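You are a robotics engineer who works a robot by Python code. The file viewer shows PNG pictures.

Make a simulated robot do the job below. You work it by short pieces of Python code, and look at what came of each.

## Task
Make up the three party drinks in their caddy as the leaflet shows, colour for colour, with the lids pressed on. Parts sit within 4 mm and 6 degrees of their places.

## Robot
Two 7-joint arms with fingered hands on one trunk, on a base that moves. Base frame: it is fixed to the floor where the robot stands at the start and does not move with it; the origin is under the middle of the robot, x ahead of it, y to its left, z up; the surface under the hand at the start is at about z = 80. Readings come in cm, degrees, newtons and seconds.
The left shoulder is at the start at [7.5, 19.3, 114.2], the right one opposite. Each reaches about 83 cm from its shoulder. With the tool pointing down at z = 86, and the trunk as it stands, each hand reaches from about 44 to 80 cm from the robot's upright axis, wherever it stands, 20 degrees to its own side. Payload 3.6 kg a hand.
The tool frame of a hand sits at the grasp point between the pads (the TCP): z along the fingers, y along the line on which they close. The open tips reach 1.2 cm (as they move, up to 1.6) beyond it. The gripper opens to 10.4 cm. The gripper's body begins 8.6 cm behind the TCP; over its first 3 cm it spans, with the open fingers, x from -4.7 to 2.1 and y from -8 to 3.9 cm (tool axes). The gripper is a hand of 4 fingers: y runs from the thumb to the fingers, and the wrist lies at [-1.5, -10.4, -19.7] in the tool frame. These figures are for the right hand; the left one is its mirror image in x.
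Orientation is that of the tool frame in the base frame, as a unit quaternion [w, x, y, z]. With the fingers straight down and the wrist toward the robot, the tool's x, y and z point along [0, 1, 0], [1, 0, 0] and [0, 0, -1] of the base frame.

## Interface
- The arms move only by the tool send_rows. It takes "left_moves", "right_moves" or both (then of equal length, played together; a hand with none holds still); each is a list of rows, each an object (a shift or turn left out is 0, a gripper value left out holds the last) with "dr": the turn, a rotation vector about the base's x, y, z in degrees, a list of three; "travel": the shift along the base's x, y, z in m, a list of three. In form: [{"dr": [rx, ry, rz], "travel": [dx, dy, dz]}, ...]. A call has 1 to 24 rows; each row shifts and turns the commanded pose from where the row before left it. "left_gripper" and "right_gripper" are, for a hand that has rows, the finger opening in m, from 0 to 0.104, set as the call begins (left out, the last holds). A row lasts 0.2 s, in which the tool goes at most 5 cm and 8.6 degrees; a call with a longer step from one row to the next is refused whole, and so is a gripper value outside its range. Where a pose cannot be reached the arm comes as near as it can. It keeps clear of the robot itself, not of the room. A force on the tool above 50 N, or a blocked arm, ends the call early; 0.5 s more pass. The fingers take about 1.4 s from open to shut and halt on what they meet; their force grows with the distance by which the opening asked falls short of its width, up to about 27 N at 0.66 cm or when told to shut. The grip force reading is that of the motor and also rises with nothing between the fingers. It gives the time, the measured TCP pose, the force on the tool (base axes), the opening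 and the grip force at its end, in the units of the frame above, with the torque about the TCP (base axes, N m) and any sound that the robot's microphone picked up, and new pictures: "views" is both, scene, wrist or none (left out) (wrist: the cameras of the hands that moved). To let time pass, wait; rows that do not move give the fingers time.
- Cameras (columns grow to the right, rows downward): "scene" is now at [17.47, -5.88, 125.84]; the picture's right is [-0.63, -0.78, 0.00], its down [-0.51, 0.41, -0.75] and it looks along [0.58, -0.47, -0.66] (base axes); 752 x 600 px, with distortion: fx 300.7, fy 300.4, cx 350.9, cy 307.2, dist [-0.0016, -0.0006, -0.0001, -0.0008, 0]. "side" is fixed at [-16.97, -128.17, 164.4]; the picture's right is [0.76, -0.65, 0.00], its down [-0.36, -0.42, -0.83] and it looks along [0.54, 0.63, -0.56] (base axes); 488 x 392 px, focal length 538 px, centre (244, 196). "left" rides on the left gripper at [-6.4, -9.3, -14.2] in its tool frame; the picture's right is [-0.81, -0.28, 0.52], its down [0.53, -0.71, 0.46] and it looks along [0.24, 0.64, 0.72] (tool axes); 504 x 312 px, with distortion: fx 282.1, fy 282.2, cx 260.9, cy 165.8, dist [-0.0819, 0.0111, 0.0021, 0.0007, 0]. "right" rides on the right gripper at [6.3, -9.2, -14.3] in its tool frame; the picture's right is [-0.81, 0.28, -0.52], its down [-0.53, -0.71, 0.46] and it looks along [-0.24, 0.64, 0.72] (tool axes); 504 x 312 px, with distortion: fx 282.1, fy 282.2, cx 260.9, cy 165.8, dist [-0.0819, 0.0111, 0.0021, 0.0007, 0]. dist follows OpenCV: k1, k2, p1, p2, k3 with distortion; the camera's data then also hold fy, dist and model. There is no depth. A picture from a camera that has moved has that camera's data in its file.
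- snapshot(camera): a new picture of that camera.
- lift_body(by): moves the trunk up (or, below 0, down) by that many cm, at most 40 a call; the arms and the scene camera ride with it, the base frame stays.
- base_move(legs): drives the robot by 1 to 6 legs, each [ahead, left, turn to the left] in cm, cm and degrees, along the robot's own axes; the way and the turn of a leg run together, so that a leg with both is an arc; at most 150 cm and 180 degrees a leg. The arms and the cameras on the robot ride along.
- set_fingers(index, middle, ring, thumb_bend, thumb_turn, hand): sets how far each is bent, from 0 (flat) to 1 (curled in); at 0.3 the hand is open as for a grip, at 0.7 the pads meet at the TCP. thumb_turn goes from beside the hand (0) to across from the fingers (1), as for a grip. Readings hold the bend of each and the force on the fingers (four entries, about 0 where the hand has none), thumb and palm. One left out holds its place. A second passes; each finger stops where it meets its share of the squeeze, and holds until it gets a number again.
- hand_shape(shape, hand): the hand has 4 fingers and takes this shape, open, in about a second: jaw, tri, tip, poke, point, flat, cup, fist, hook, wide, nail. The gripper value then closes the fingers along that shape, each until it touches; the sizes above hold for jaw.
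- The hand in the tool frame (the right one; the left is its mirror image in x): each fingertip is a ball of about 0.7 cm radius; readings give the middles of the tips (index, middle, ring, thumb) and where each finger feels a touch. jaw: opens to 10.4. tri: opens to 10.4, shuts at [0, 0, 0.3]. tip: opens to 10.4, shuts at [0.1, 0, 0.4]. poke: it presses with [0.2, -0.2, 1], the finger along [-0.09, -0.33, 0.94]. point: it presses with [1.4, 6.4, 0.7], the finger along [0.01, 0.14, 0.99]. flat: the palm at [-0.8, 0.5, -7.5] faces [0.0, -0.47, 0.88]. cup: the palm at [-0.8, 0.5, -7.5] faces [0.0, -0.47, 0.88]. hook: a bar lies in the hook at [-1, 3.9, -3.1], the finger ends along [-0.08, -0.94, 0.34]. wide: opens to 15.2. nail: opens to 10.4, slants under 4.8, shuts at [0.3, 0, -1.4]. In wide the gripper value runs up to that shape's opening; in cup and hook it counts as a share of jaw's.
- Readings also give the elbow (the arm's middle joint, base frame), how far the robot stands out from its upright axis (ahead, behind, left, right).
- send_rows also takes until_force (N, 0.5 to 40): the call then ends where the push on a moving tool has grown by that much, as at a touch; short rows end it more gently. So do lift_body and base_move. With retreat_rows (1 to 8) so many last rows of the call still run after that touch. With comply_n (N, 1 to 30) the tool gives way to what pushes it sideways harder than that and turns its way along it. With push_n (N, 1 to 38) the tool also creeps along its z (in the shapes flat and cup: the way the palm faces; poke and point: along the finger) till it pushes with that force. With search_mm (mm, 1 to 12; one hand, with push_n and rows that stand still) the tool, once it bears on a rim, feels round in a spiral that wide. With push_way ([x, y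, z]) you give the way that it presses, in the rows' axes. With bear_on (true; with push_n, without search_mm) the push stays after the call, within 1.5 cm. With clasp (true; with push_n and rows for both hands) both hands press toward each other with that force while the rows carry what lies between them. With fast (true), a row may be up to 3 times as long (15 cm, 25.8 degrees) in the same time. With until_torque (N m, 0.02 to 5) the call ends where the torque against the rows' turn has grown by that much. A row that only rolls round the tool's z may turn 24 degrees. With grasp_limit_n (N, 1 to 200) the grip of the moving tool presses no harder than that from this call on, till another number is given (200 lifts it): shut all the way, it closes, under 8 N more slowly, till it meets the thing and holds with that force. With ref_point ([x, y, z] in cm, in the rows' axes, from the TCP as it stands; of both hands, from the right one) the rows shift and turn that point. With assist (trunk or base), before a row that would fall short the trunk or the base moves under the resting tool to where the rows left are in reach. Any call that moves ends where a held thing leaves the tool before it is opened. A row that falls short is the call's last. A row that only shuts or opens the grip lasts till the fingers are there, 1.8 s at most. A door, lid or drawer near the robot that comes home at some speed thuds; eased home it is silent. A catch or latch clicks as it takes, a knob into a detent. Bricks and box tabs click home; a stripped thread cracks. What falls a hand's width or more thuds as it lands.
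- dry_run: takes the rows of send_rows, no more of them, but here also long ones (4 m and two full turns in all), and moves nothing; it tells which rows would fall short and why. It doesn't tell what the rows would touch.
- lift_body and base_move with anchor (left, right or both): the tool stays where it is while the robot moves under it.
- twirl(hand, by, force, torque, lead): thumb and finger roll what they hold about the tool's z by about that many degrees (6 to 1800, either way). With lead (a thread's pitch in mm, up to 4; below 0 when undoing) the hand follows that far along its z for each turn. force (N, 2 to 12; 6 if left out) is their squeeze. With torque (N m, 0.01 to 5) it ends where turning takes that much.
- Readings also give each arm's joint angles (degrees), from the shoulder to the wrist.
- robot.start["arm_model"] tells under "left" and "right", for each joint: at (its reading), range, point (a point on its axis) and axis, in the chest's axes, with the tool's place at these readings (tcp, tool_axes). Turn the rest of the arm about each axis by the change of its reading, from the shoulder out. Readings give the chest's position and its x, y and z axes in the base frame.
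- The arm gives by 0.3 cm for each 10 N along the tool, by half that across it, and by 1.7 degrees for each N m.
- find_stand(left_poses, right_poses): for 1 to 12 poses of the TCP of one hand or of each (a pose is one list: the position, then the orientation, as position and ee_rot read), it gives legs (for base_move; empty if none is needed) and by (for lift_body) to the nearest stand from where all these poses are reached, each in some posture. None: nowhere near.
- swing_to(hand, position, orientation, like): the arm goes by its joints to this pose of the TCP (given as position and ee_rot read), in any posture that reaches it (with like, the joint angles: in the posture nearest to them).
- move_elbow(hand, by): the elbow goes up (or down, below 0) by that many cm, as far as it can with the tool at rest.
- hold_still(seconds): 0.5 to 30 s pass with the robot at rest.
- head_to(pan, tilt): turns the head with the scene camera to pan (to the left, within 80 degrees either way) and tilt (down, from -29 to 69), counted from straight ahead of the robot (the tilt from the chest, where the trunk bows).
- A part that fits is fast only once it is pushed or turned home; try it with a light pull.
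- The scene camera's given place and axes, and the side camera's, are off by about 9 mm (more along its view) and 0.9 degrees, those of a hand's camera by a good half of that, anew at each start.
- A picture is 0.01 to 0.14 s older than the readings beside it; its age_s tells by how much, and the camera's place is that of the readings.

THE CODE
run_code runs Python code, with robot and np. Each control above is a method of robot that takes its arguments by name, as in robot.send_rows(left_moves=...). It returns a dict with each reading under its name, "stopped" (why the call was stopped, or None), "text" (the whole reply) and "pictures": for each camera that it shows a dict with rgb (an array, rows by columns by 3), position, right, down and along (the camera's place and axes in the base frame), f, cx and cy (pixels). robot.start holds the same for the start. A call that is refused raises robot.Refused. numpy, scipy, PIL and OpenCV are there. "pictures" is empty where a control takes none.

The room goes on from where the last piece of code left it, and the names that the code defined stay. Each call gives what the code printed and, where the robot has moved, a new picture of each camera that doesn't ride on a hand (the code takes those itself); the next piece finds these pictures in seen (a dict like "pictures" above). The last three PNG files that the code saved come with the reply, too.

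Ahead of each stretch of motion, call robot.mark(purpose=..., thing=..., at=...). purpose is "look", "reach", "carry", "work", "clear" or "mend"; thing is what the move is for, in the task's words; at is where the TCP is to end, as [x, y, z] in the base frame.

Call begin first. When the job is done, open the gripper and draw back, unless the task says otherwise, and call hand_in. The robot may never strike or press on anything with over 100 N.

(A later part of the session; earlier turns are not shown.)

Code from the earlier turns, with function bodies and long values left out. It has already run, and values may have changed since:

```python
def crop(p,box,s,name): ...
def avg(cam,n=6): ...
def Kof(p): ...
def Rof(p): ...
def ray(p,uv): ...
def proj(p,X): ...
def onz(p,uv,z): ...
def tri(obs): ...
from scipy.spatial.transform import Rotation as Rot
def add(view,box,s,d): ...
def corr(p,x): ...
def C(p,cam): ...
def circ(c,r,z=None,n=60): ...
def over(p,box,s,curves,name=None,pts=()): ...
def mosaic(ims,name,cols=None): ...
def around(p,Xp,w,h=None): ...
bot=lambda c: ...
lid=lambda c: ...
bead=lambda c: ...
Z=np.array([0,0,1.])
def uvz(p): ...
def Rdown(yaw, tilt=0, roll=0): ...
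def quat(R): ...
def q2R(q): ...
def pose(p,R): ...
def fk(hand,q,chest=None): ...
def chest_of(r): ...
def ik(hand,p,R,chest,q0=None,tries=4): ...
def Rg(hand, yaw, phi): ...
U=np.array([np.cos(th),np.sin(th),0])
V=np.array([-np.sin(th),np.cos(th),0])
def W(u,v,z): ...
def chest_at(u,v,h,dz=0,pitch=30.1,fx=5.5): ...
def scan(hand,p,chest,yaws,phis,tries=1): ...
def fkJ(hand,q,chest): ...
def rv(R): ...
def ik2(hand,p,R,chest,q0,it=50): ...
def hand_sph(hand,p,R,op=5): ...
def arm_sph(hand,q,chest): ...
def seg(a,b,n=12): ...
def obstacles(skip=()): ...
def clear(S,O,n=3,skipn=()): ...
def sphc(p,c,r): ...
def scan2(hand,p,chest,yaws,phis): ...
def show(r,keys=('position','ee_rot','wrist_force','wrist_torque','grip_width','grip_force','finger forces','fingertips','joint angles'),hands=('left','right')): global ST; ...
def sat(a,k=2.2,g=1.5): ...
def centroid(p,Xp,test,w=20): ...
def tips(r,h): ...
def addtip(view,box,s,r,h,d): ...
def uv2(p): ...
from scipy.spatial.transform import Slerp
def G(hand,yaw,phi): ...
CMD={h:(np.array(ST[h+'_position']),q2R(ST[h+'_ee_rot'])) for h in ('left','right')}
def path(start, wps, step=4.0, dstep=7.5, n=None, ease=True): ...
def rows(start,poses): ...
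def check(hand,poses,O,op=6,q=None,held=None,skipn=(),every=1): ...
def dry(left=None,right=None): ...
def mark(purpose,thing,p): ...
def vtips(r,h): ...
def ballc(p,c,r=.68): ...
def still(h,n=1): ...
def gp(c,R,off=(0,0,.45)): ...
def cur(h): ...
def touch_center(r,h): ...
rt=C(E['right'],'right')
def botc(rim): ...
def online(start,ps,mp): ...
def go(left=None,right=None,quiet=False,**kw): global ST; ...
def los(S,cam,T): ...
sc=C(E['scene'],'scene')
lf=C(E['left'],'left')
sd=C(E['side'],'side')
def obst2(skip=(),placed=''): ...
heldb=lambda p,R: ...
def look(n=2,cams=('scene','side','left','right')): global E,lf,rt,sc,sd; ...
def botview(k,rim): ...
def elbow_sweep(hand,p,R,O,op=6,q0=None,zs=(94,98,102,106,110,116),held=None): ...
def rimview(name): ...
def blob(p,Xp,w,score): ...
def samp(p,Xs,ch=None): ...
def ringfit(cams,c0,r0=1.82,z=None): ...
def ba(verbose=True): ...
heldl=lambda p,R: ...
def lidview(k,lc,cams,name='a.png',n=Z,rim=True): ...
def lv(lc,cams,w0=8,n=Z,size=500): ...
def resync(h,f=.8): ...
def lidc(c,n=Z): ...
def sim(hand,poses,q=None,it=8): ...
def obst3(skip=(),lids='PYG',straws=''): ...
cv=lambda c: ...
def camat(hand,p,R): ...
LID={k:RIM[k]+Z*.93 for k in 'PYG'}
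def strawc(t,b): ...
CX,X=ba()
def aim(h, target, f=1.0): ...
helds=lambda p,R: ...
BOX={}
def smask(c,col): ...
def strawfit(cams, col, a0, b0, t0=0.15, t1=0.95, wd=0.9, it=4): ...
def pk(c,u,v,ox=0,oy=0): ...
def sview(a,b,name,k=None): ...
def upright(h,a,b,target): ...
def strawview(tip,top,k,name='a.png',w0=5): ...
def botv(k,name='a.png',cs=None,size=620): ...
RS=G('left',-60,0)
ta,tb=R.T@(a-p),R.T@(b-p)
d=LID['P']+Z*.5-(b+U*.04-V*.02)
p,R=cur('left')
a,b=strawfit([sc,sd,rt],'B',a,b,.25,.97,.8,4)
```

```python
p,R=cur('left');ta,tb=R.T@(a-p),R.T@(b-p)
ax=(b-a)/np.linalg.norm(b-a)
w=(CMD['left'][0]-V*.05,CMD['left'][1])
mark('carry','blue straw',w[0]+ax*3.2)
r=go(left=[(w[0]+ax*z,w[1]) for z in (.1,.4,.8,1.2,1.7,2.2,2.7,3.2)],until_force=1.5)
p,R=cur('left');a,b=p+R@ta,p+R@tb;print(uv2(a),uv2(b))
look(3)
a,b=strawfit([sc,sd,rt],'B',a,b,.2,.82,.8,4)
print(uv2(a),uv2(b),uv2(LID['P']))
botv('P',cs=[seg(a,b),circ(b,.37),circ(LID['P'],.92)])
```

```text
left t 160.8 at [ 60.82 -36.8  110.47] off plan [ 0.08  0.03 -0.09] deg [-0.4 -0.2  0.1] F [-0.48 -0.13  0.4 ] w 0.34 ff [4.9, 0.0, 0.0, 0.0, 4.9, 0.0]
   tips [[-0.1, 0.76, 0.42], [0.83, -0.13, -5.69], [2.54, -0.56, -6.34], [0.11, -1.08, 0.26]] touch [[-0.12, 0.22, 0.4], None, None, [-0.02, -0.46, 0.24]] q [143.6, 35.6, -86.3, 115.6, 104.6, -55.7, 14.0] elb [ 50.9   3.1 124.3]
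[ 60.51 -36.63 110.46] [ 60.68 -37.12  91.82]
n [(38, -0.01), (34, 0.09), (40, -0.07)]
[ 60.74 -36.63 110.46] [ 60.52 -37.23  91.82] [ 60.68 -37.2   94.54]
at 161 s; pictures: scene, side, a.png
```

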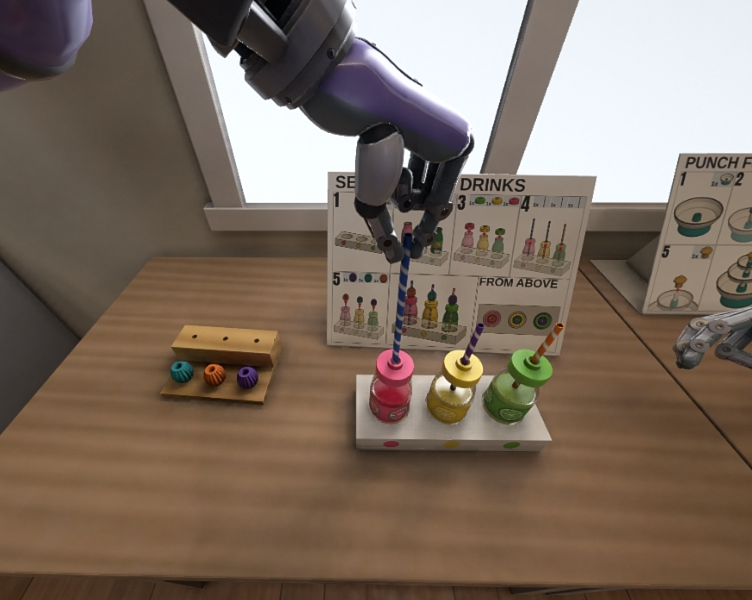

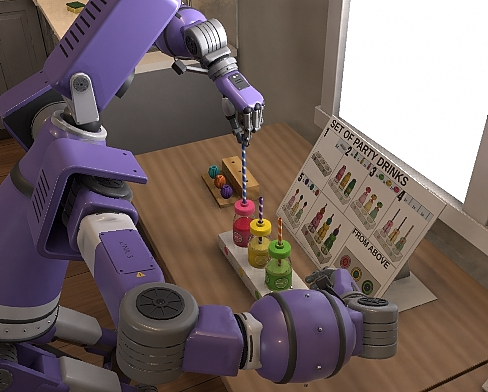

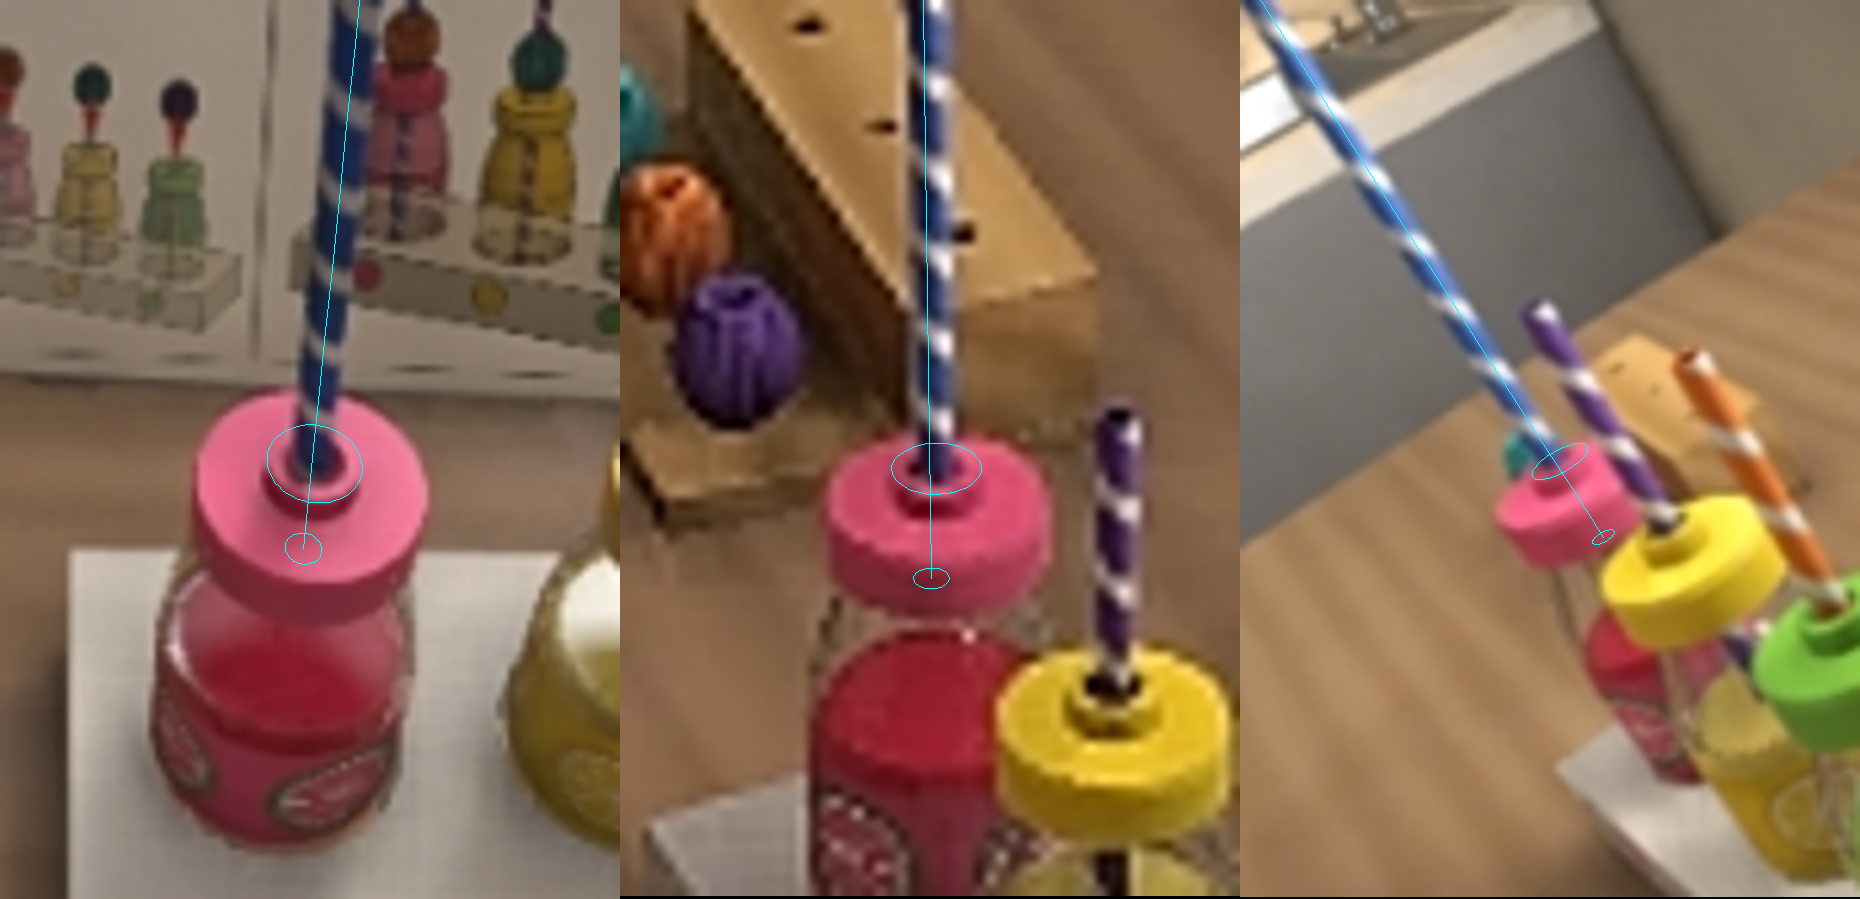

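```python
p,R=cur('left');ta,tb=R.T@(a-p),R.T@(b-p)
w=upright('left',a,b,np.r_[LID['P'][:2],b[2]])
print(uvz(w[0]-CMD['left'][0]))
tg=w[0]-Z*9.1
mark('carry','blue straw',tg-Z*1.5)
ps=path(CMD['left'],[(w[0]-Z*4,w[1]),(tg,w[1])],step=1.7)
r=go(left=ps)
if not r['stopped']:
    r=go(left=[(tg-Z*z,w[1]) for z in (.4,.8,1.1,1.35,1.55)],until_force=1.5)
p,R=cur('left');a,b=p+R@ta,p+R@tb;print(uv2(a),uv2(b))
look(3)
botv('P')
```

```text
[-0.1 -0.6  0. ]
left t 162.9 at [ 60.52 -37.4  101.46] off plan [-0.15  0.01 -0.01] deg [-0.2 -0.2  0.1] F [-0.73 -0.72  0.1 ] w 0.32 ff [5.2, 0.0, 0.0, 0.0, 5.2, 0.0]
   tips [[-0.1, 0.76, 0.42], [0.83, -0.13, -5.69], [2.54, -0.56, -6.34], [-0.01, -1.12, 0.33]] touch [[-0.17, 0.18, 0.41], None, None, [0.02, -0.45, 0.29]] q [137.0, 34.5, -94.9, 122.1, 88.6, -48.4, 21.6] elb [ 52.2   2.6 121.5]
left t 164.3 at [ 60.52 -37.37  99.76] off plan [-0.16  0.03 -0.16] deg [-0.2 -0.2  0.1] F [-0.25 -0.59  1.6 ] w 0.28 ff [5.0, 0.1, 0.0, 0.0, 5.0, 0.0]
   tips [[-0.1, 0.76, 0.42], [0.83, -0.13, -5.69], [2.54, -0.56, -6.34], [-0.14, -1.11, 0.29]] touch [[-0.19, 0.21, 0.41], None, None, [-0.14, -0.57, 0.27]] q [137.9, 34.5, -97.3, 122.7, 87.2, -46.4, 22.5] elb [ 52.8   2.3 120.9]
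[ 60.44 -37.2   99.75] [ 60.41 -37.15  81.11]
at 164 s; pictures: scene, side, a.png
```

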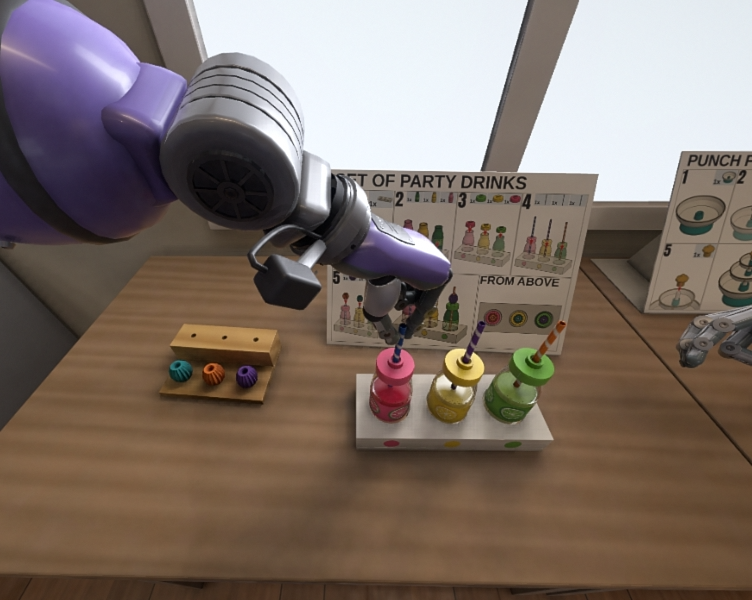

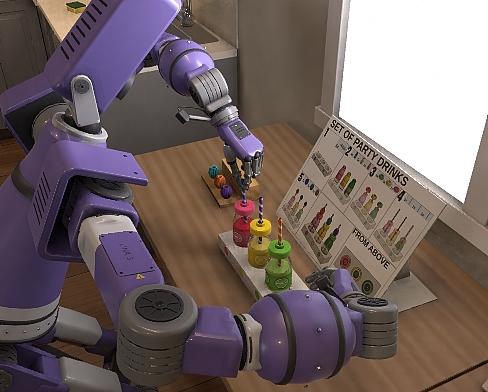

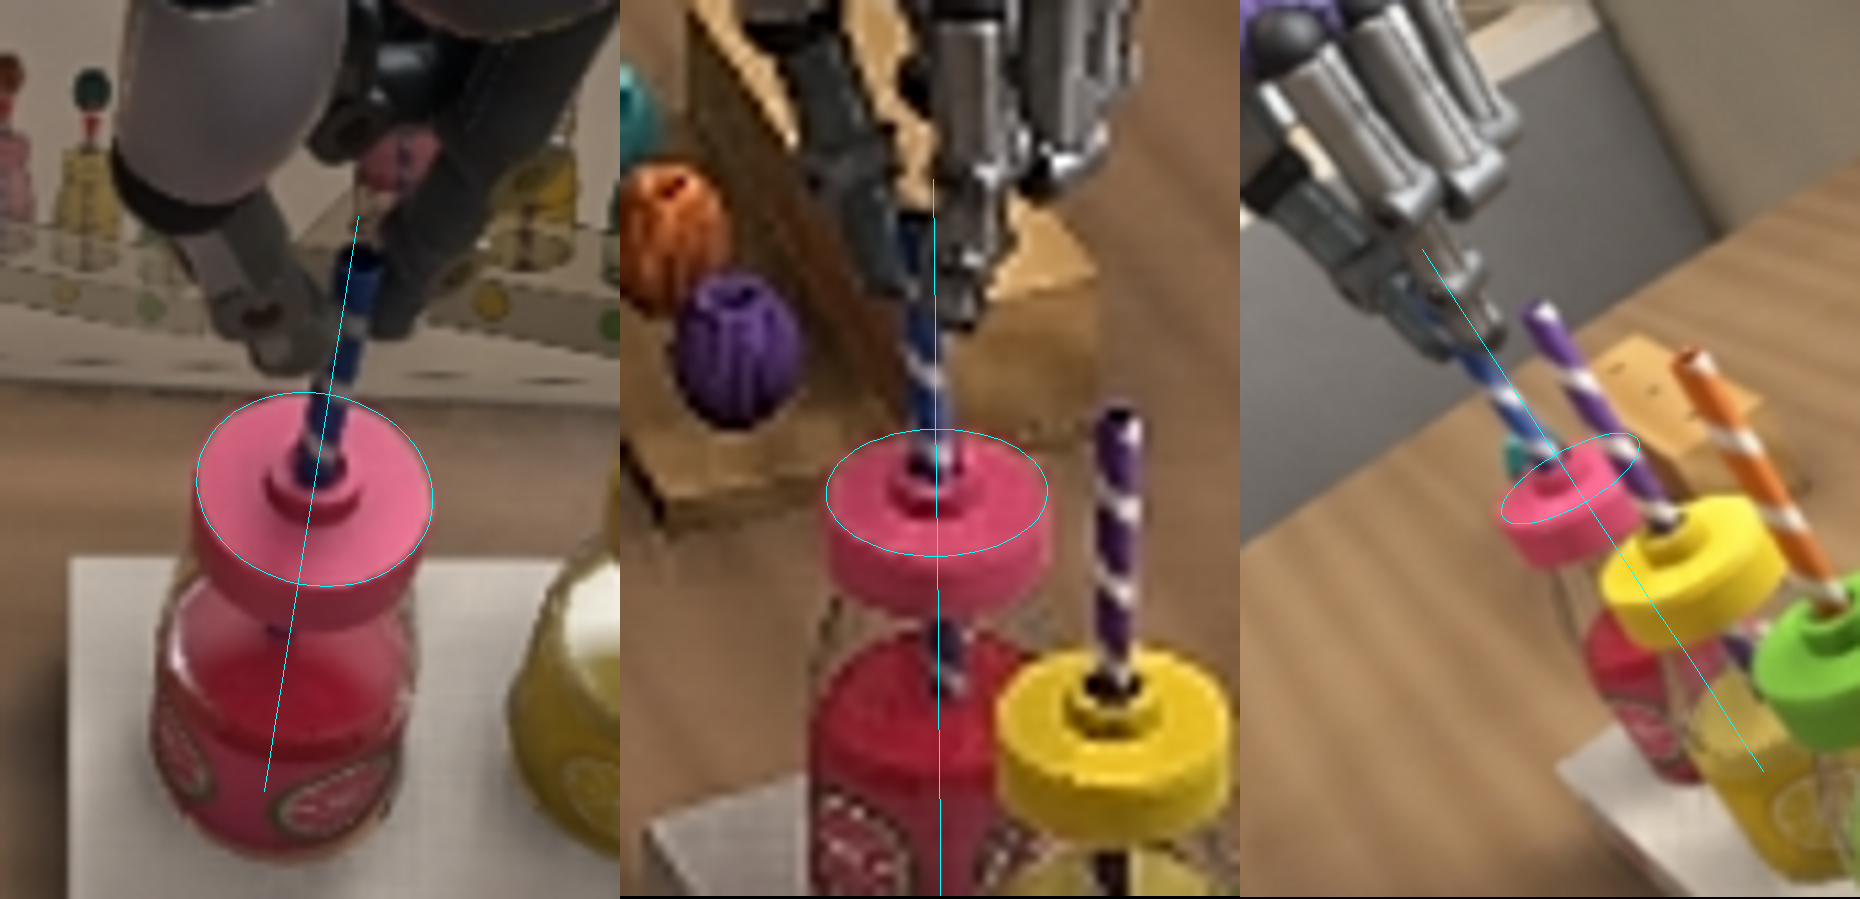

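```python
a1,b1=strawfit([sc,sd,rt],'B',W(60.3,-37.2,101.0),W(60.6,-37.2,94.5),.15,.9,.8,4)
print(uv2(a1),uv2(b1),np.degrees(uv2(a1-b1)[:2]/6.5))
for k,col in (('Y','P'),('G','O')):
    a2,b2=strawfit([sc,sd,rt],col,LID[k]+Z*6.5,LID[k],.1,.9,.8,4);print(k,uv2(a2),uv2(b2),uv2(LID[k]))
ft=a1+(b1-a1)*3
ims=[]
for c,w in ((sc,60),(sd,40),(rt,80)):
    bb=around(c,LID['P']-Z*1,w,int(w*1.7));BOX[id(c)]=(bb,600/w);ims.append(over(c,bb,600/w,[seg(a1,ft),circ(a1,.37),circ(LID['P'],.92)]))
mosaic(ims,'a.png')
```

```text
n [(16, -0.02), (18, 0.11), (31, -0.07)]
[ 60.01 -37.32 101.  ] [ 60.5  -37.19  94.5 ] [-4.3192203  -1.05776824]
n [(34, -0.01), (15, 0.11), (30, -0.04)]
Y [ 60.52 -45.5  101.03] [ 60.41 -45.28  94.53] [ 60.58 -45.44  94.53]
n [(36, -0.01), (39, 0.05), (26, -0.11)]
G [ 60.49 -53.65 101.04] [ 60.75 -53.73  94.54] [ 60.6  -53.8   94.54]
at 164 s; pictures: a.png
```

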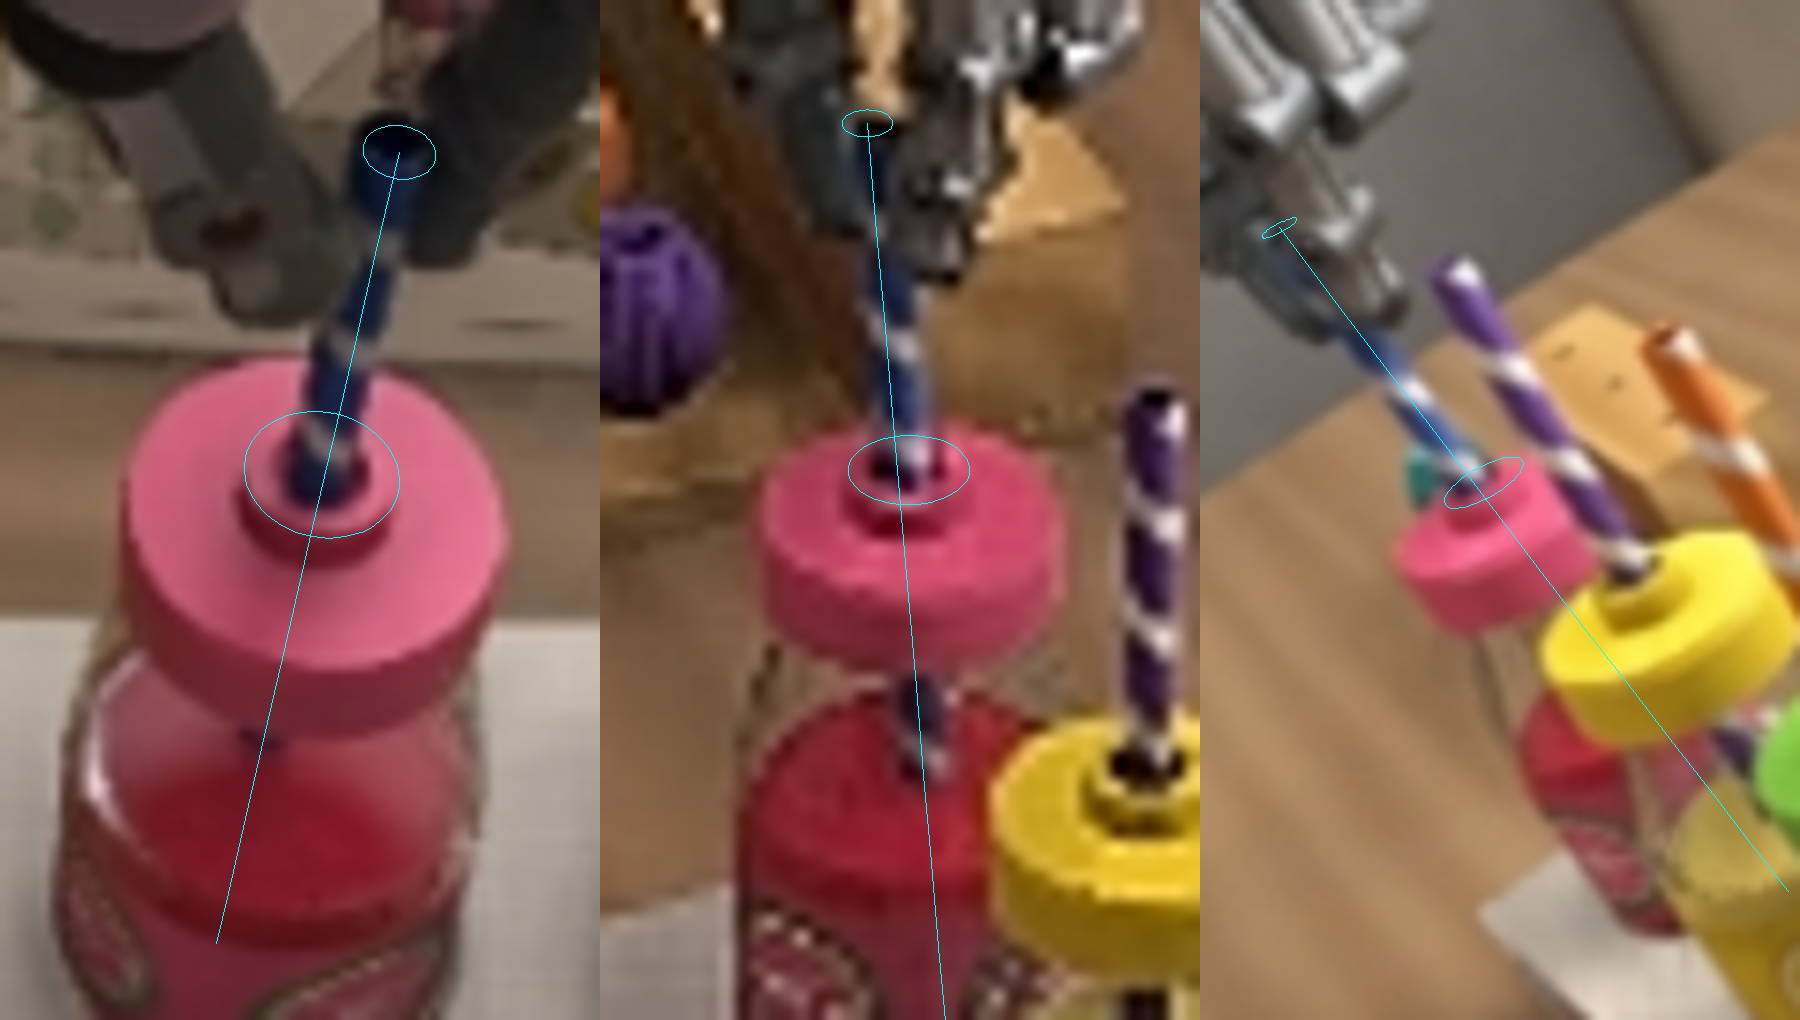

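```python
a1=a1+U*.08
w=upright('left',a1,b1+U*.05,LID['P']*[1,1,0]+Z*b1[2])
print(uv2(w[0]-CMD['left'][0]))
c0=CMD['left'];sl=Slerp([0,1],Rot.from_matrix([c0[1],w[1]]))
mark('work','blue straw',w[0])
ps=[(c0[0]+Z*.45,c0[1]),((c0[0]+w[0])/2+Z*.7,sl(.5).as_matrix()),(w[0]+Z*.7,w[1]),(w[0]+Z*.6,w[1])]
r=go(left=ps)
look(3)
a1,b1=strawfit([sc,sd,rt],'B',W(60.6,-37.2,101.0),W(60.6,-37.2,94.5),.15,.9,.8,4)
print(uv2(a1),uv2(b1),np.degrees(uv2(a1-b1)[:2]/6.5))
def leanview(k,a1,b1):
    ft=a1+(b1-a1)*3;ims=[]
    for c,w_ in ((sc,60),(sd,40),(rt,80)):
        bb=around(c,LID[k]-Z*1,w_,int(w_*1.7));BOX[id(c)]=(bb,600/w_);ims.append(over(c,bb,600/w_,[seg(a1,ft),circ(a1,.37),circ(LID[k],.92)]))
    mosaic(ims,'a.png')
leanview('P',LID['P']+Z*6.5,LID['P'])
```

```text
[ 0.5   0.09 -0.01]
left t 165.3 at [ 61.24 -37.23 100.52] off plan [0.06 0.08 0.01] deg [-0.4  0.1  0. ] F [-0.22  0.04  0.  ] w 0.21 ff [5.1, 0.0, 0.0, 0.0, 5.2, 0.0]
   tips [[-0.1, 0.76, 0.42], [0.83, -0.13, -5.69], [2.54, -0.56, -6.34], [-0.14, -1.11, 0.29]] touch [[-0.21, 0.24, 0.42], None, None, [-0.22, -0.49, 0.32]] q [136.2, 34.9, -95.5, 118.6, 95.0, -47.0, 16.4] elb [ 52.6   2.6 120.3]
n [(36, 0.0), (0, None), (37, 0.0)]
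[ 60.96 -37.28 101.  ] [ 60.3  -37.12  94.5 ] [ 5.8177253  -1.41035765]
at 165 s; pictures: scene, side, a.png
```

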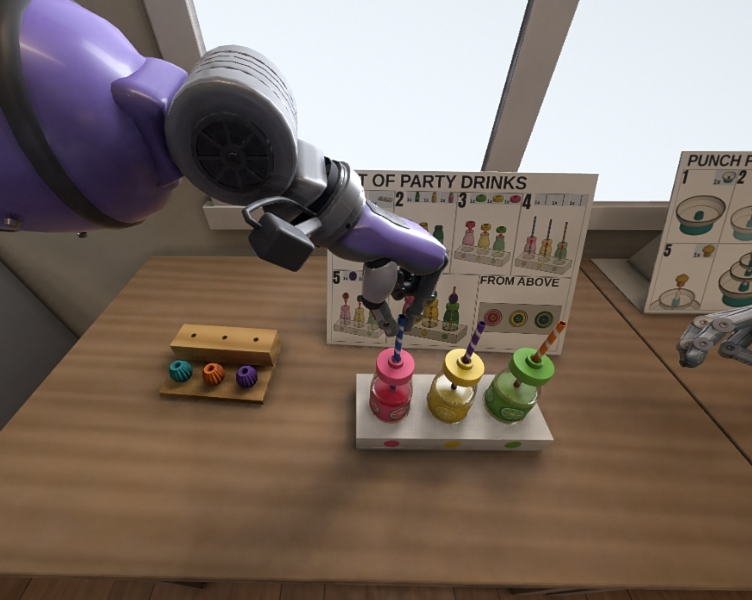

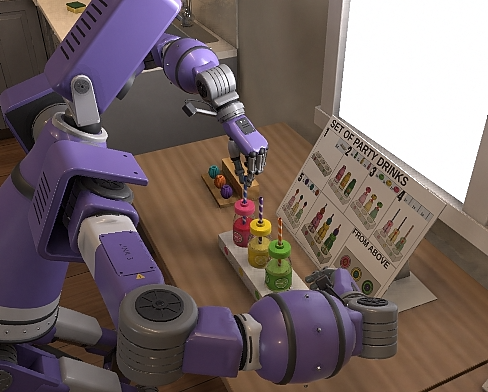

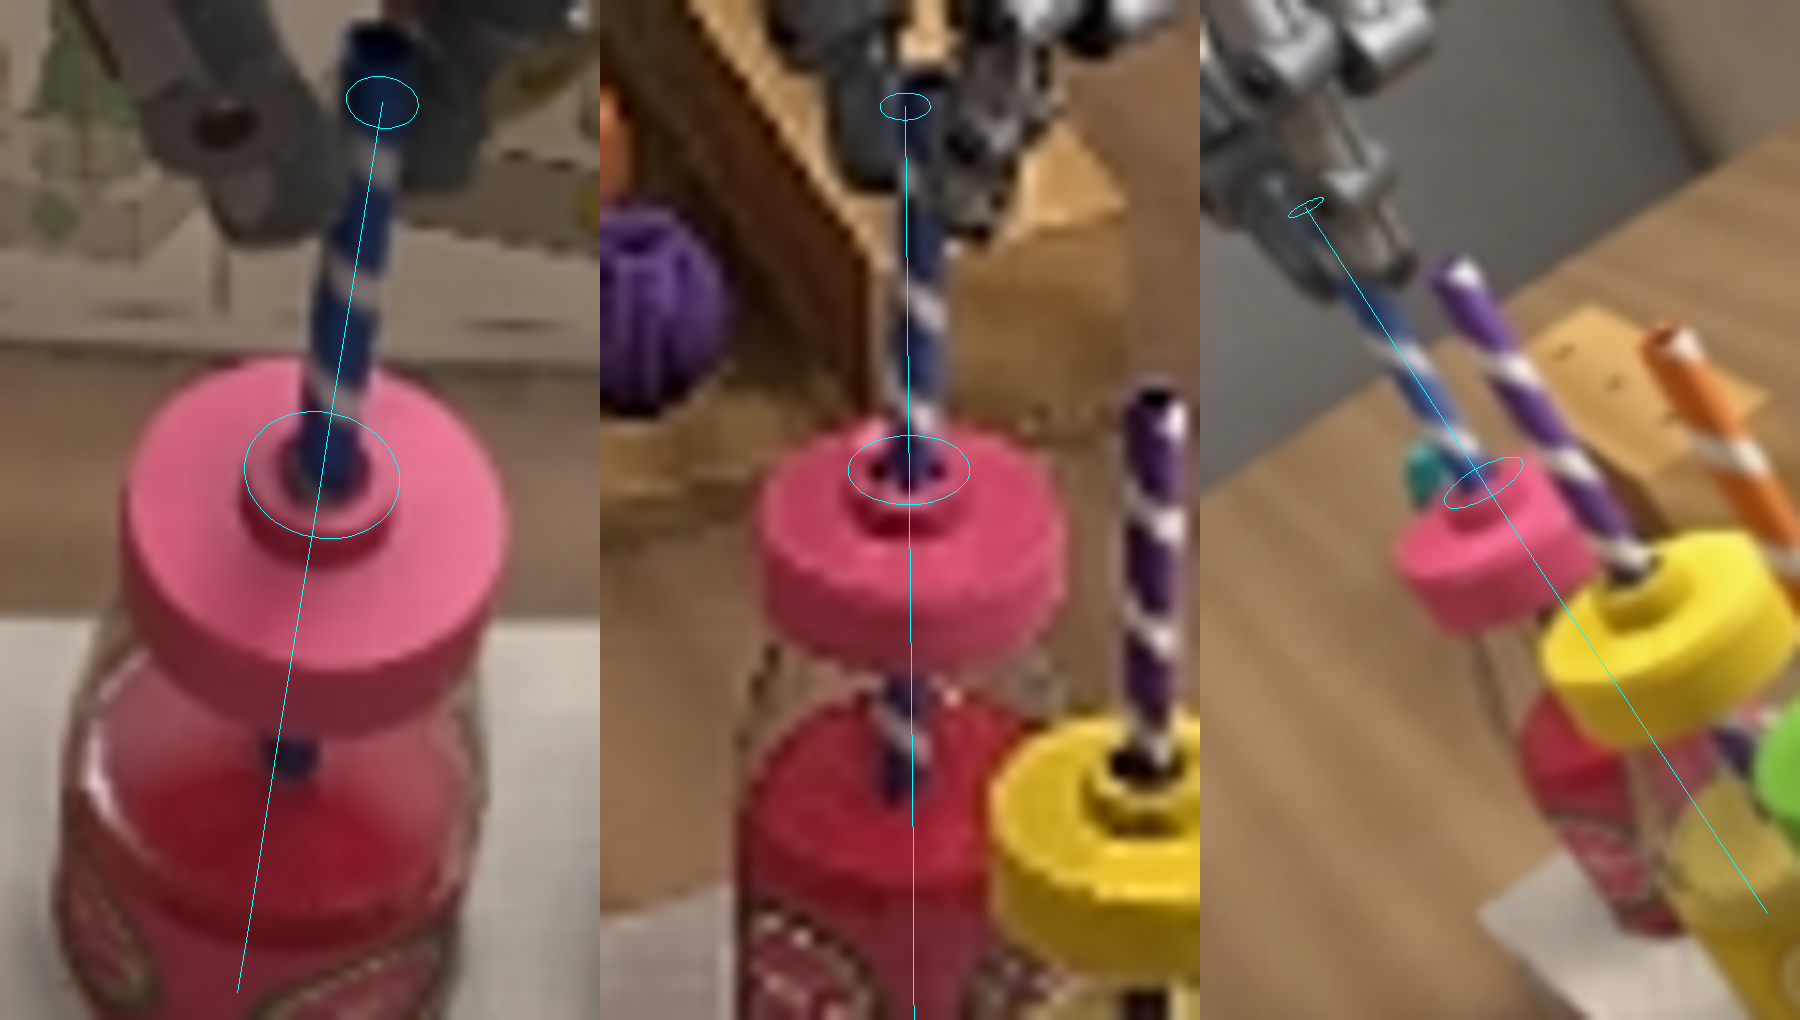

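```python
c0=CMD['left']
M=Rot.from_rotvec(np.radians(-2.2*V+1.0*U)).as_matrix()
print('check lean dir',uv2(M@Z))
tg=c0[0]-U*.14-V*.08
mark('carry','blue straw',tg-Z*.6)
r=go(left=[(tg-Z*z,M@c0[1]) for z in (.1,.3,.5,.62)],until_force=1.5)
look(3)
leanview('P',LID['P']+Z*6.5,LID['P'])
```

```text
check lean dir [-0.04 -0.02  1.  ]
left t 166.9 at [ 61.07 -37.63  99.83] off plan [ 0.03 -0.24 -0.06] deg [-0.1 -0.3 -0. ] F [-0.58 -0.16 -0.2 ] w 0.2 ff [5.0, 0.1, 0.1, 0.0, 5.1, 0.0]
   tips [[-0.1, 0.76, 0.42], [0.83, -0.13, -5.69], [2.54, -0.56, -6.34], [-0.03, -1.07, 0.28]] touch [[-0.17, 0.22, 0.35], None, None, [0.02, -0.52, 0.3]] q [137.0, 34.1, -96.6, 120.4, 90.2, -47.0, 19.9] elb [ 52.6   2.2 120.6]
   ["stopped in row 4 (left hand): the force on the tool changed by as much as was asked; the commanded pose now lies on the row's line, as far along as the tool got"]
at 167 s; pictures: scene, side, a.png
```

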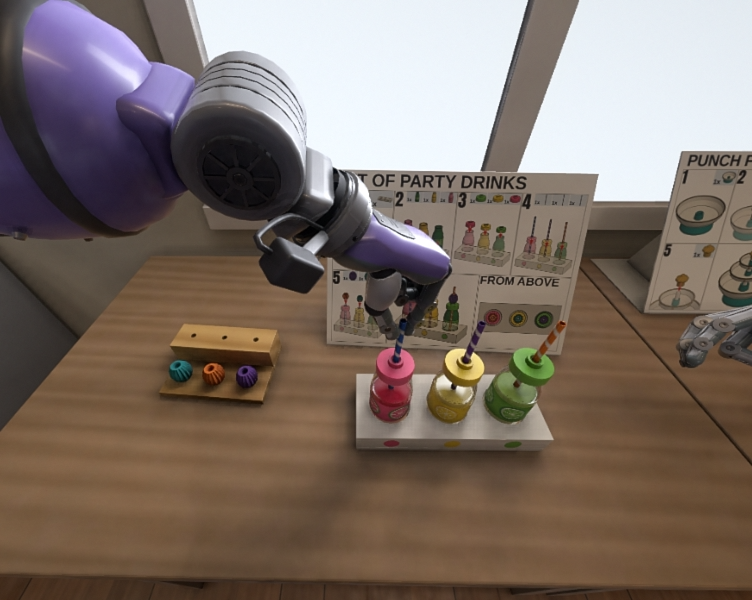

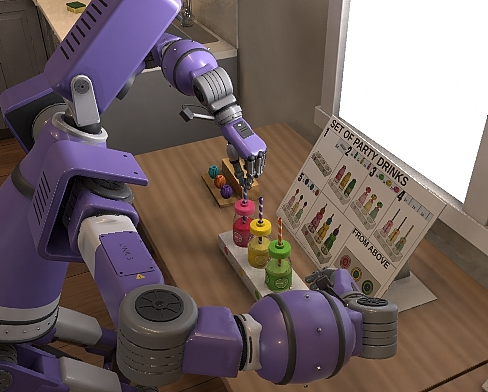

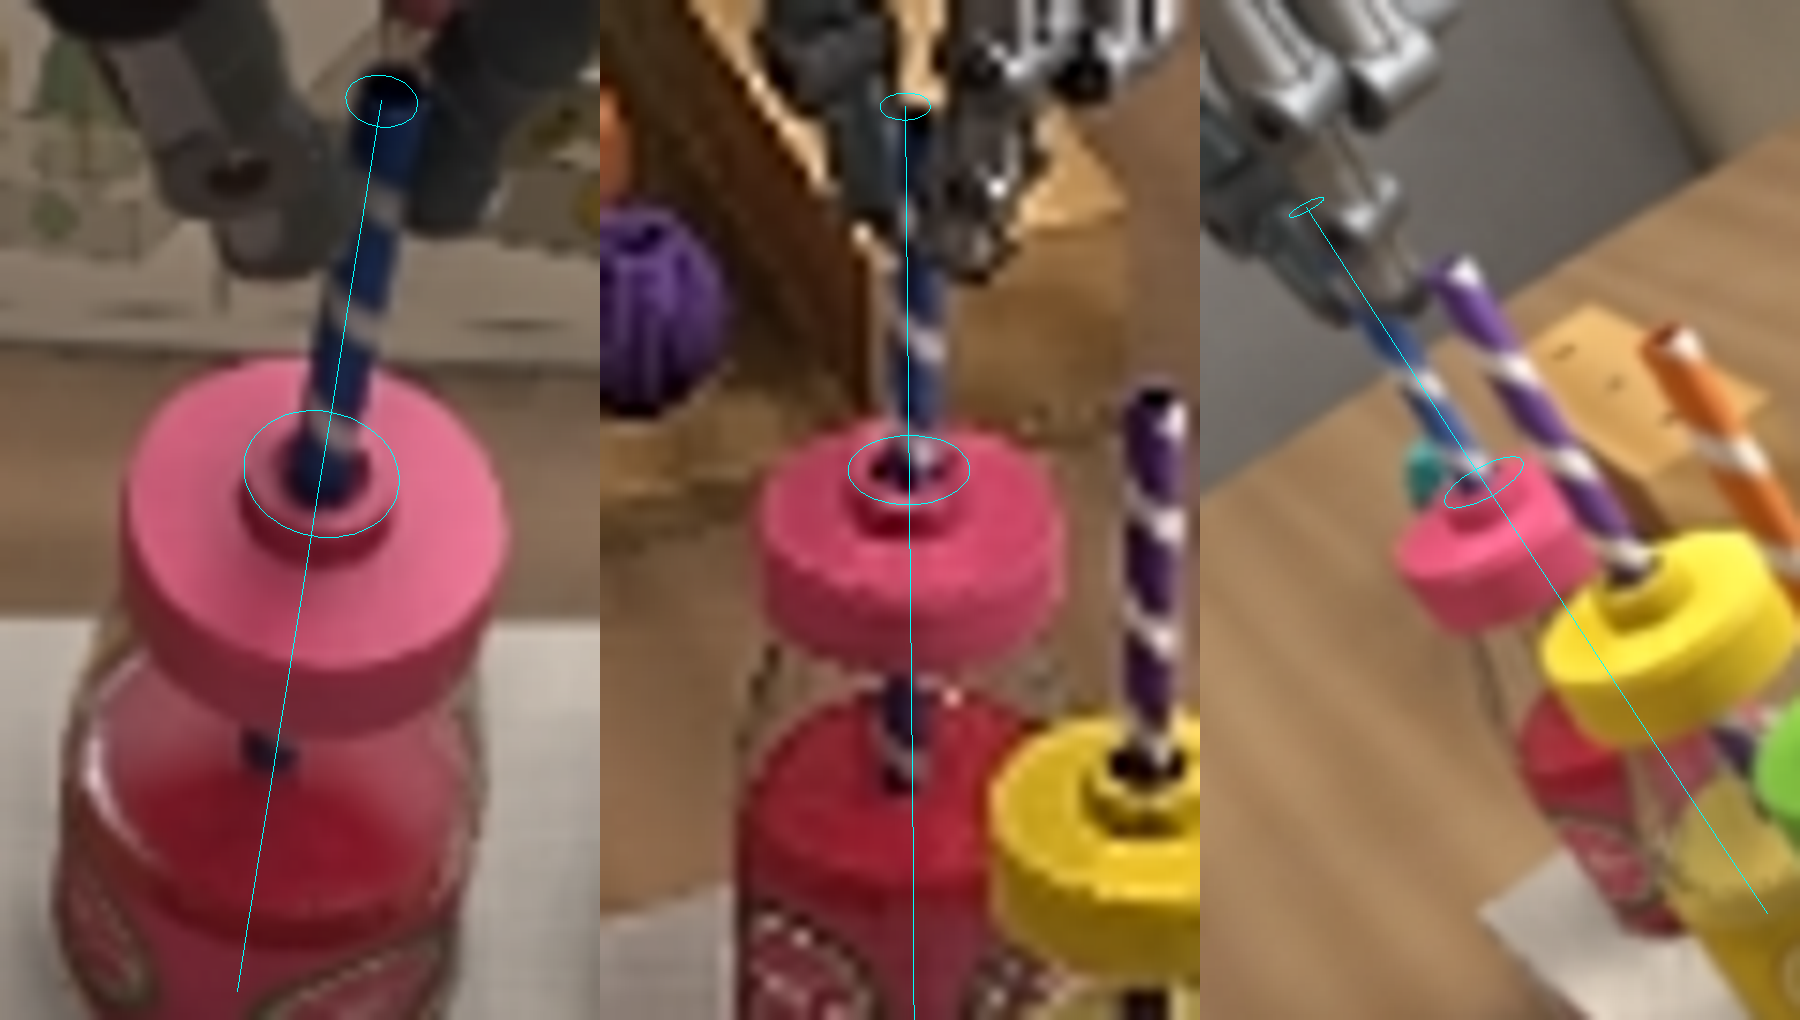

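```python
RB=G('left',-72,0)
c0=CMD['left']
hv=X['bP']*[1,1,0]+Z*90.5
ps=path(c0,[(c0[0]+Z*3.2,c0[1]),(c0[0]+Z*4.6+V*4+U*.5,RS),(hv+Z*5-V*3,RB),(hv,RB)])
O=obst3(['sO','sP','sB'],straws='PYG')
print(len(ps),list(O))
check('left',ps,O,op=2.4,every=2)
print(dry(left=ps))
```

```text
11 ['leaf', 'rack', 'inP', 'nkP', 'inY', 'nkY', 'inG', 'nkG', 'stP', 'stY', 'stG']
0 [ 61.  -37.4 101.9] err 0.0 marg 24 [133, 35, -88, 119, 92, -54, 18] elb [ 52.9   2.3 119.2] [(0.5, 'stP', 't'), (4.8, 'stY', 'f2')]
2 [ 61.5 -33.6 104.5] err 0.0 marg 22 [131, 38, -79, 121, 90, -66, 26] elb [ 52.    4.1 118.2] [(2.6, 'stP', 'f'), (9.0, 'nkP', 'f')]
4 [ 63.1 -27.7 102.8] err 0.0 marg 23 [123, 48, -74, 120, 94, -68, 10] elb [ 49.2   8.2 114.7] [(7.0, 'stP', 'f2'), (9.6, 'nkP', 'f')]
6 [ 65.1 -21.6  98.7] err 0.0 marg 27 [114, 56, -71, 117, 98, -67, -10] elb [ 45.8  11.3 111.6] [(11.7, 'stP', 'f2'), (12.2, 'nkP', 'f')]
8 [ 65.7 -16.9  93.9] err 0.0 marg 30 [105, 62, -69, 113, 101, -65, -25] elb [ 42.9  13.  109.4] [(8.2, 'rack', 'f'), (13.8, 'leaf', 'f2')]
10 [ 65.7 -15.1  90.5] err 0.0 marg 31 [99, 64, -69, 112, 99, -62, -30] elb [ 41.6  13.6 108.1] [(4.9, 'rack', 'f'), (12.1, 'table', 'f2')]
every row is in reach
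left fingertips at the last pose, as now bent (base frame): [[59.1, -32.8, 90.1], [60.1, -31.8, 96.2], [61.7, -31.5, 96.9], [59.2, -31.0, 90.2]]
None
at 167 s; pictures: scene, side
```

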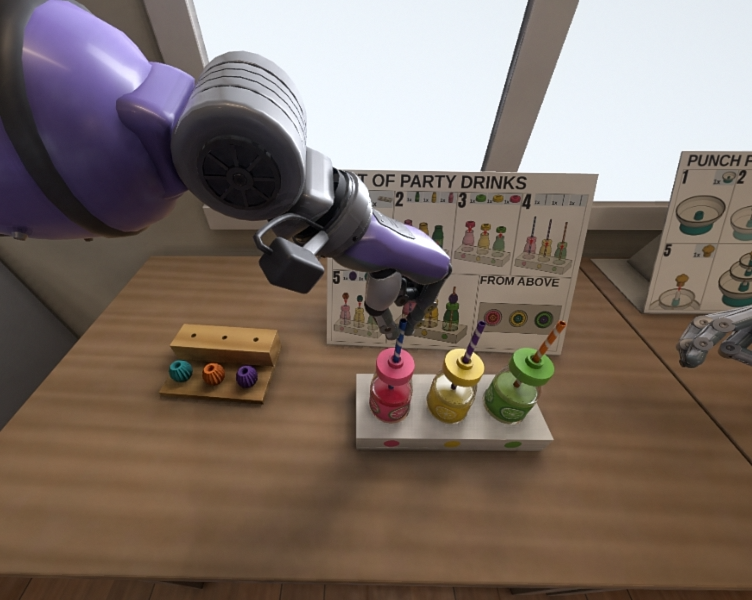

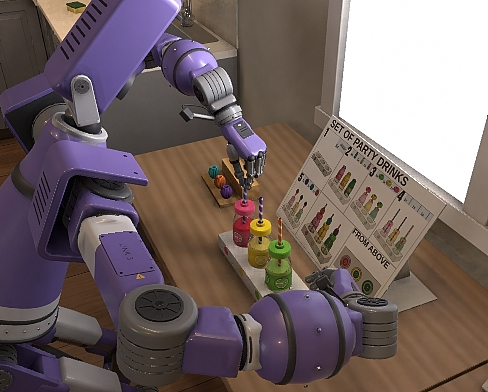

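```python
mark('clear','blue straw',c0[0]+Z*3.2)
r=go(left=still('left',2),left_gripper=.024)
if max(r['left_finger forces'])<1.0 and r['left_grip_width']>1.6:
    mark('reach','purple bead',hv)
    r=go(left=ps)
    r=robot.hand_shape(shape='tri',hand='left');ST=r
    print(r['left_fingertips'],r['left_grip_width'])
    look(3)
    ims=[]
    for c,w_ in ((sc,70),(sd,44),(lf,150)):
        bb=around(c,X['bO']*.3+X['bP']*.7-Z*1,w_,w_);BOX[id(c)]=(bb,600/w_)
        ims.append(over(c,bb,600/w_,[circ(X[k],.55) for k in ('bP','bO','bT')]+[circ(X[k]-Z*1.75,1.6) for k in ('bP','bO','bT')]))
    mosaic(ims,'b.png')
    leanview('P',LID['P']+Z*6.5,LID['P'])
```

```text
left t 168.5 at [ 61.07 -37.63  99.81] off plan [ 0.03 -0.24 -0.08] deg [-0.1 -0.3 -0. ] F [-0.07  0.02  0.03] w 2.5 ff [0.0, 0.0, 0.0, 0.0, 0.0, 0.0]
   tips [[0.08, 1.9, 0.4], [0.91, -0.32, -4.76], [2.48, -0.77, -5.65], [-0.04, -2.03, 0.26]] touch None q [136.9, 34.1, -96.6, 120.4, 90.1, -47.0, 19.9] elb [ 52.6   2.2 120.6]
left t 171.2 at [ 65.59 -15.07  90.39] off plan [-0.07 -0.   -0.11] deg [-0.2 -0.  -0.1] F [ 0.49 -0.28  0.3 ] w 2.5 ff [0.0, 0.0, 0.1, 0.1, 0.1, 0.0]
   tips [[0.08, 1.9, 0.4], [0.8, -0.45, -4.68], [2.5, -0.73, -5.5], [-0.04, -2.03, 0.26]] touch None q [121.4, 64.6, -98.9, 111.6, 107.5, -50.0, -34.1] elb [ 41.8  13.8 113.9]
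[[-0.67, 5.69, 0.27], [1.0, 5.31, 0.39], [2.5, -0.73, -5.5], [0.0, -5.93, 0.24]] 9.39
at 172 s; pictures: scene, side, b.png, a.png
```

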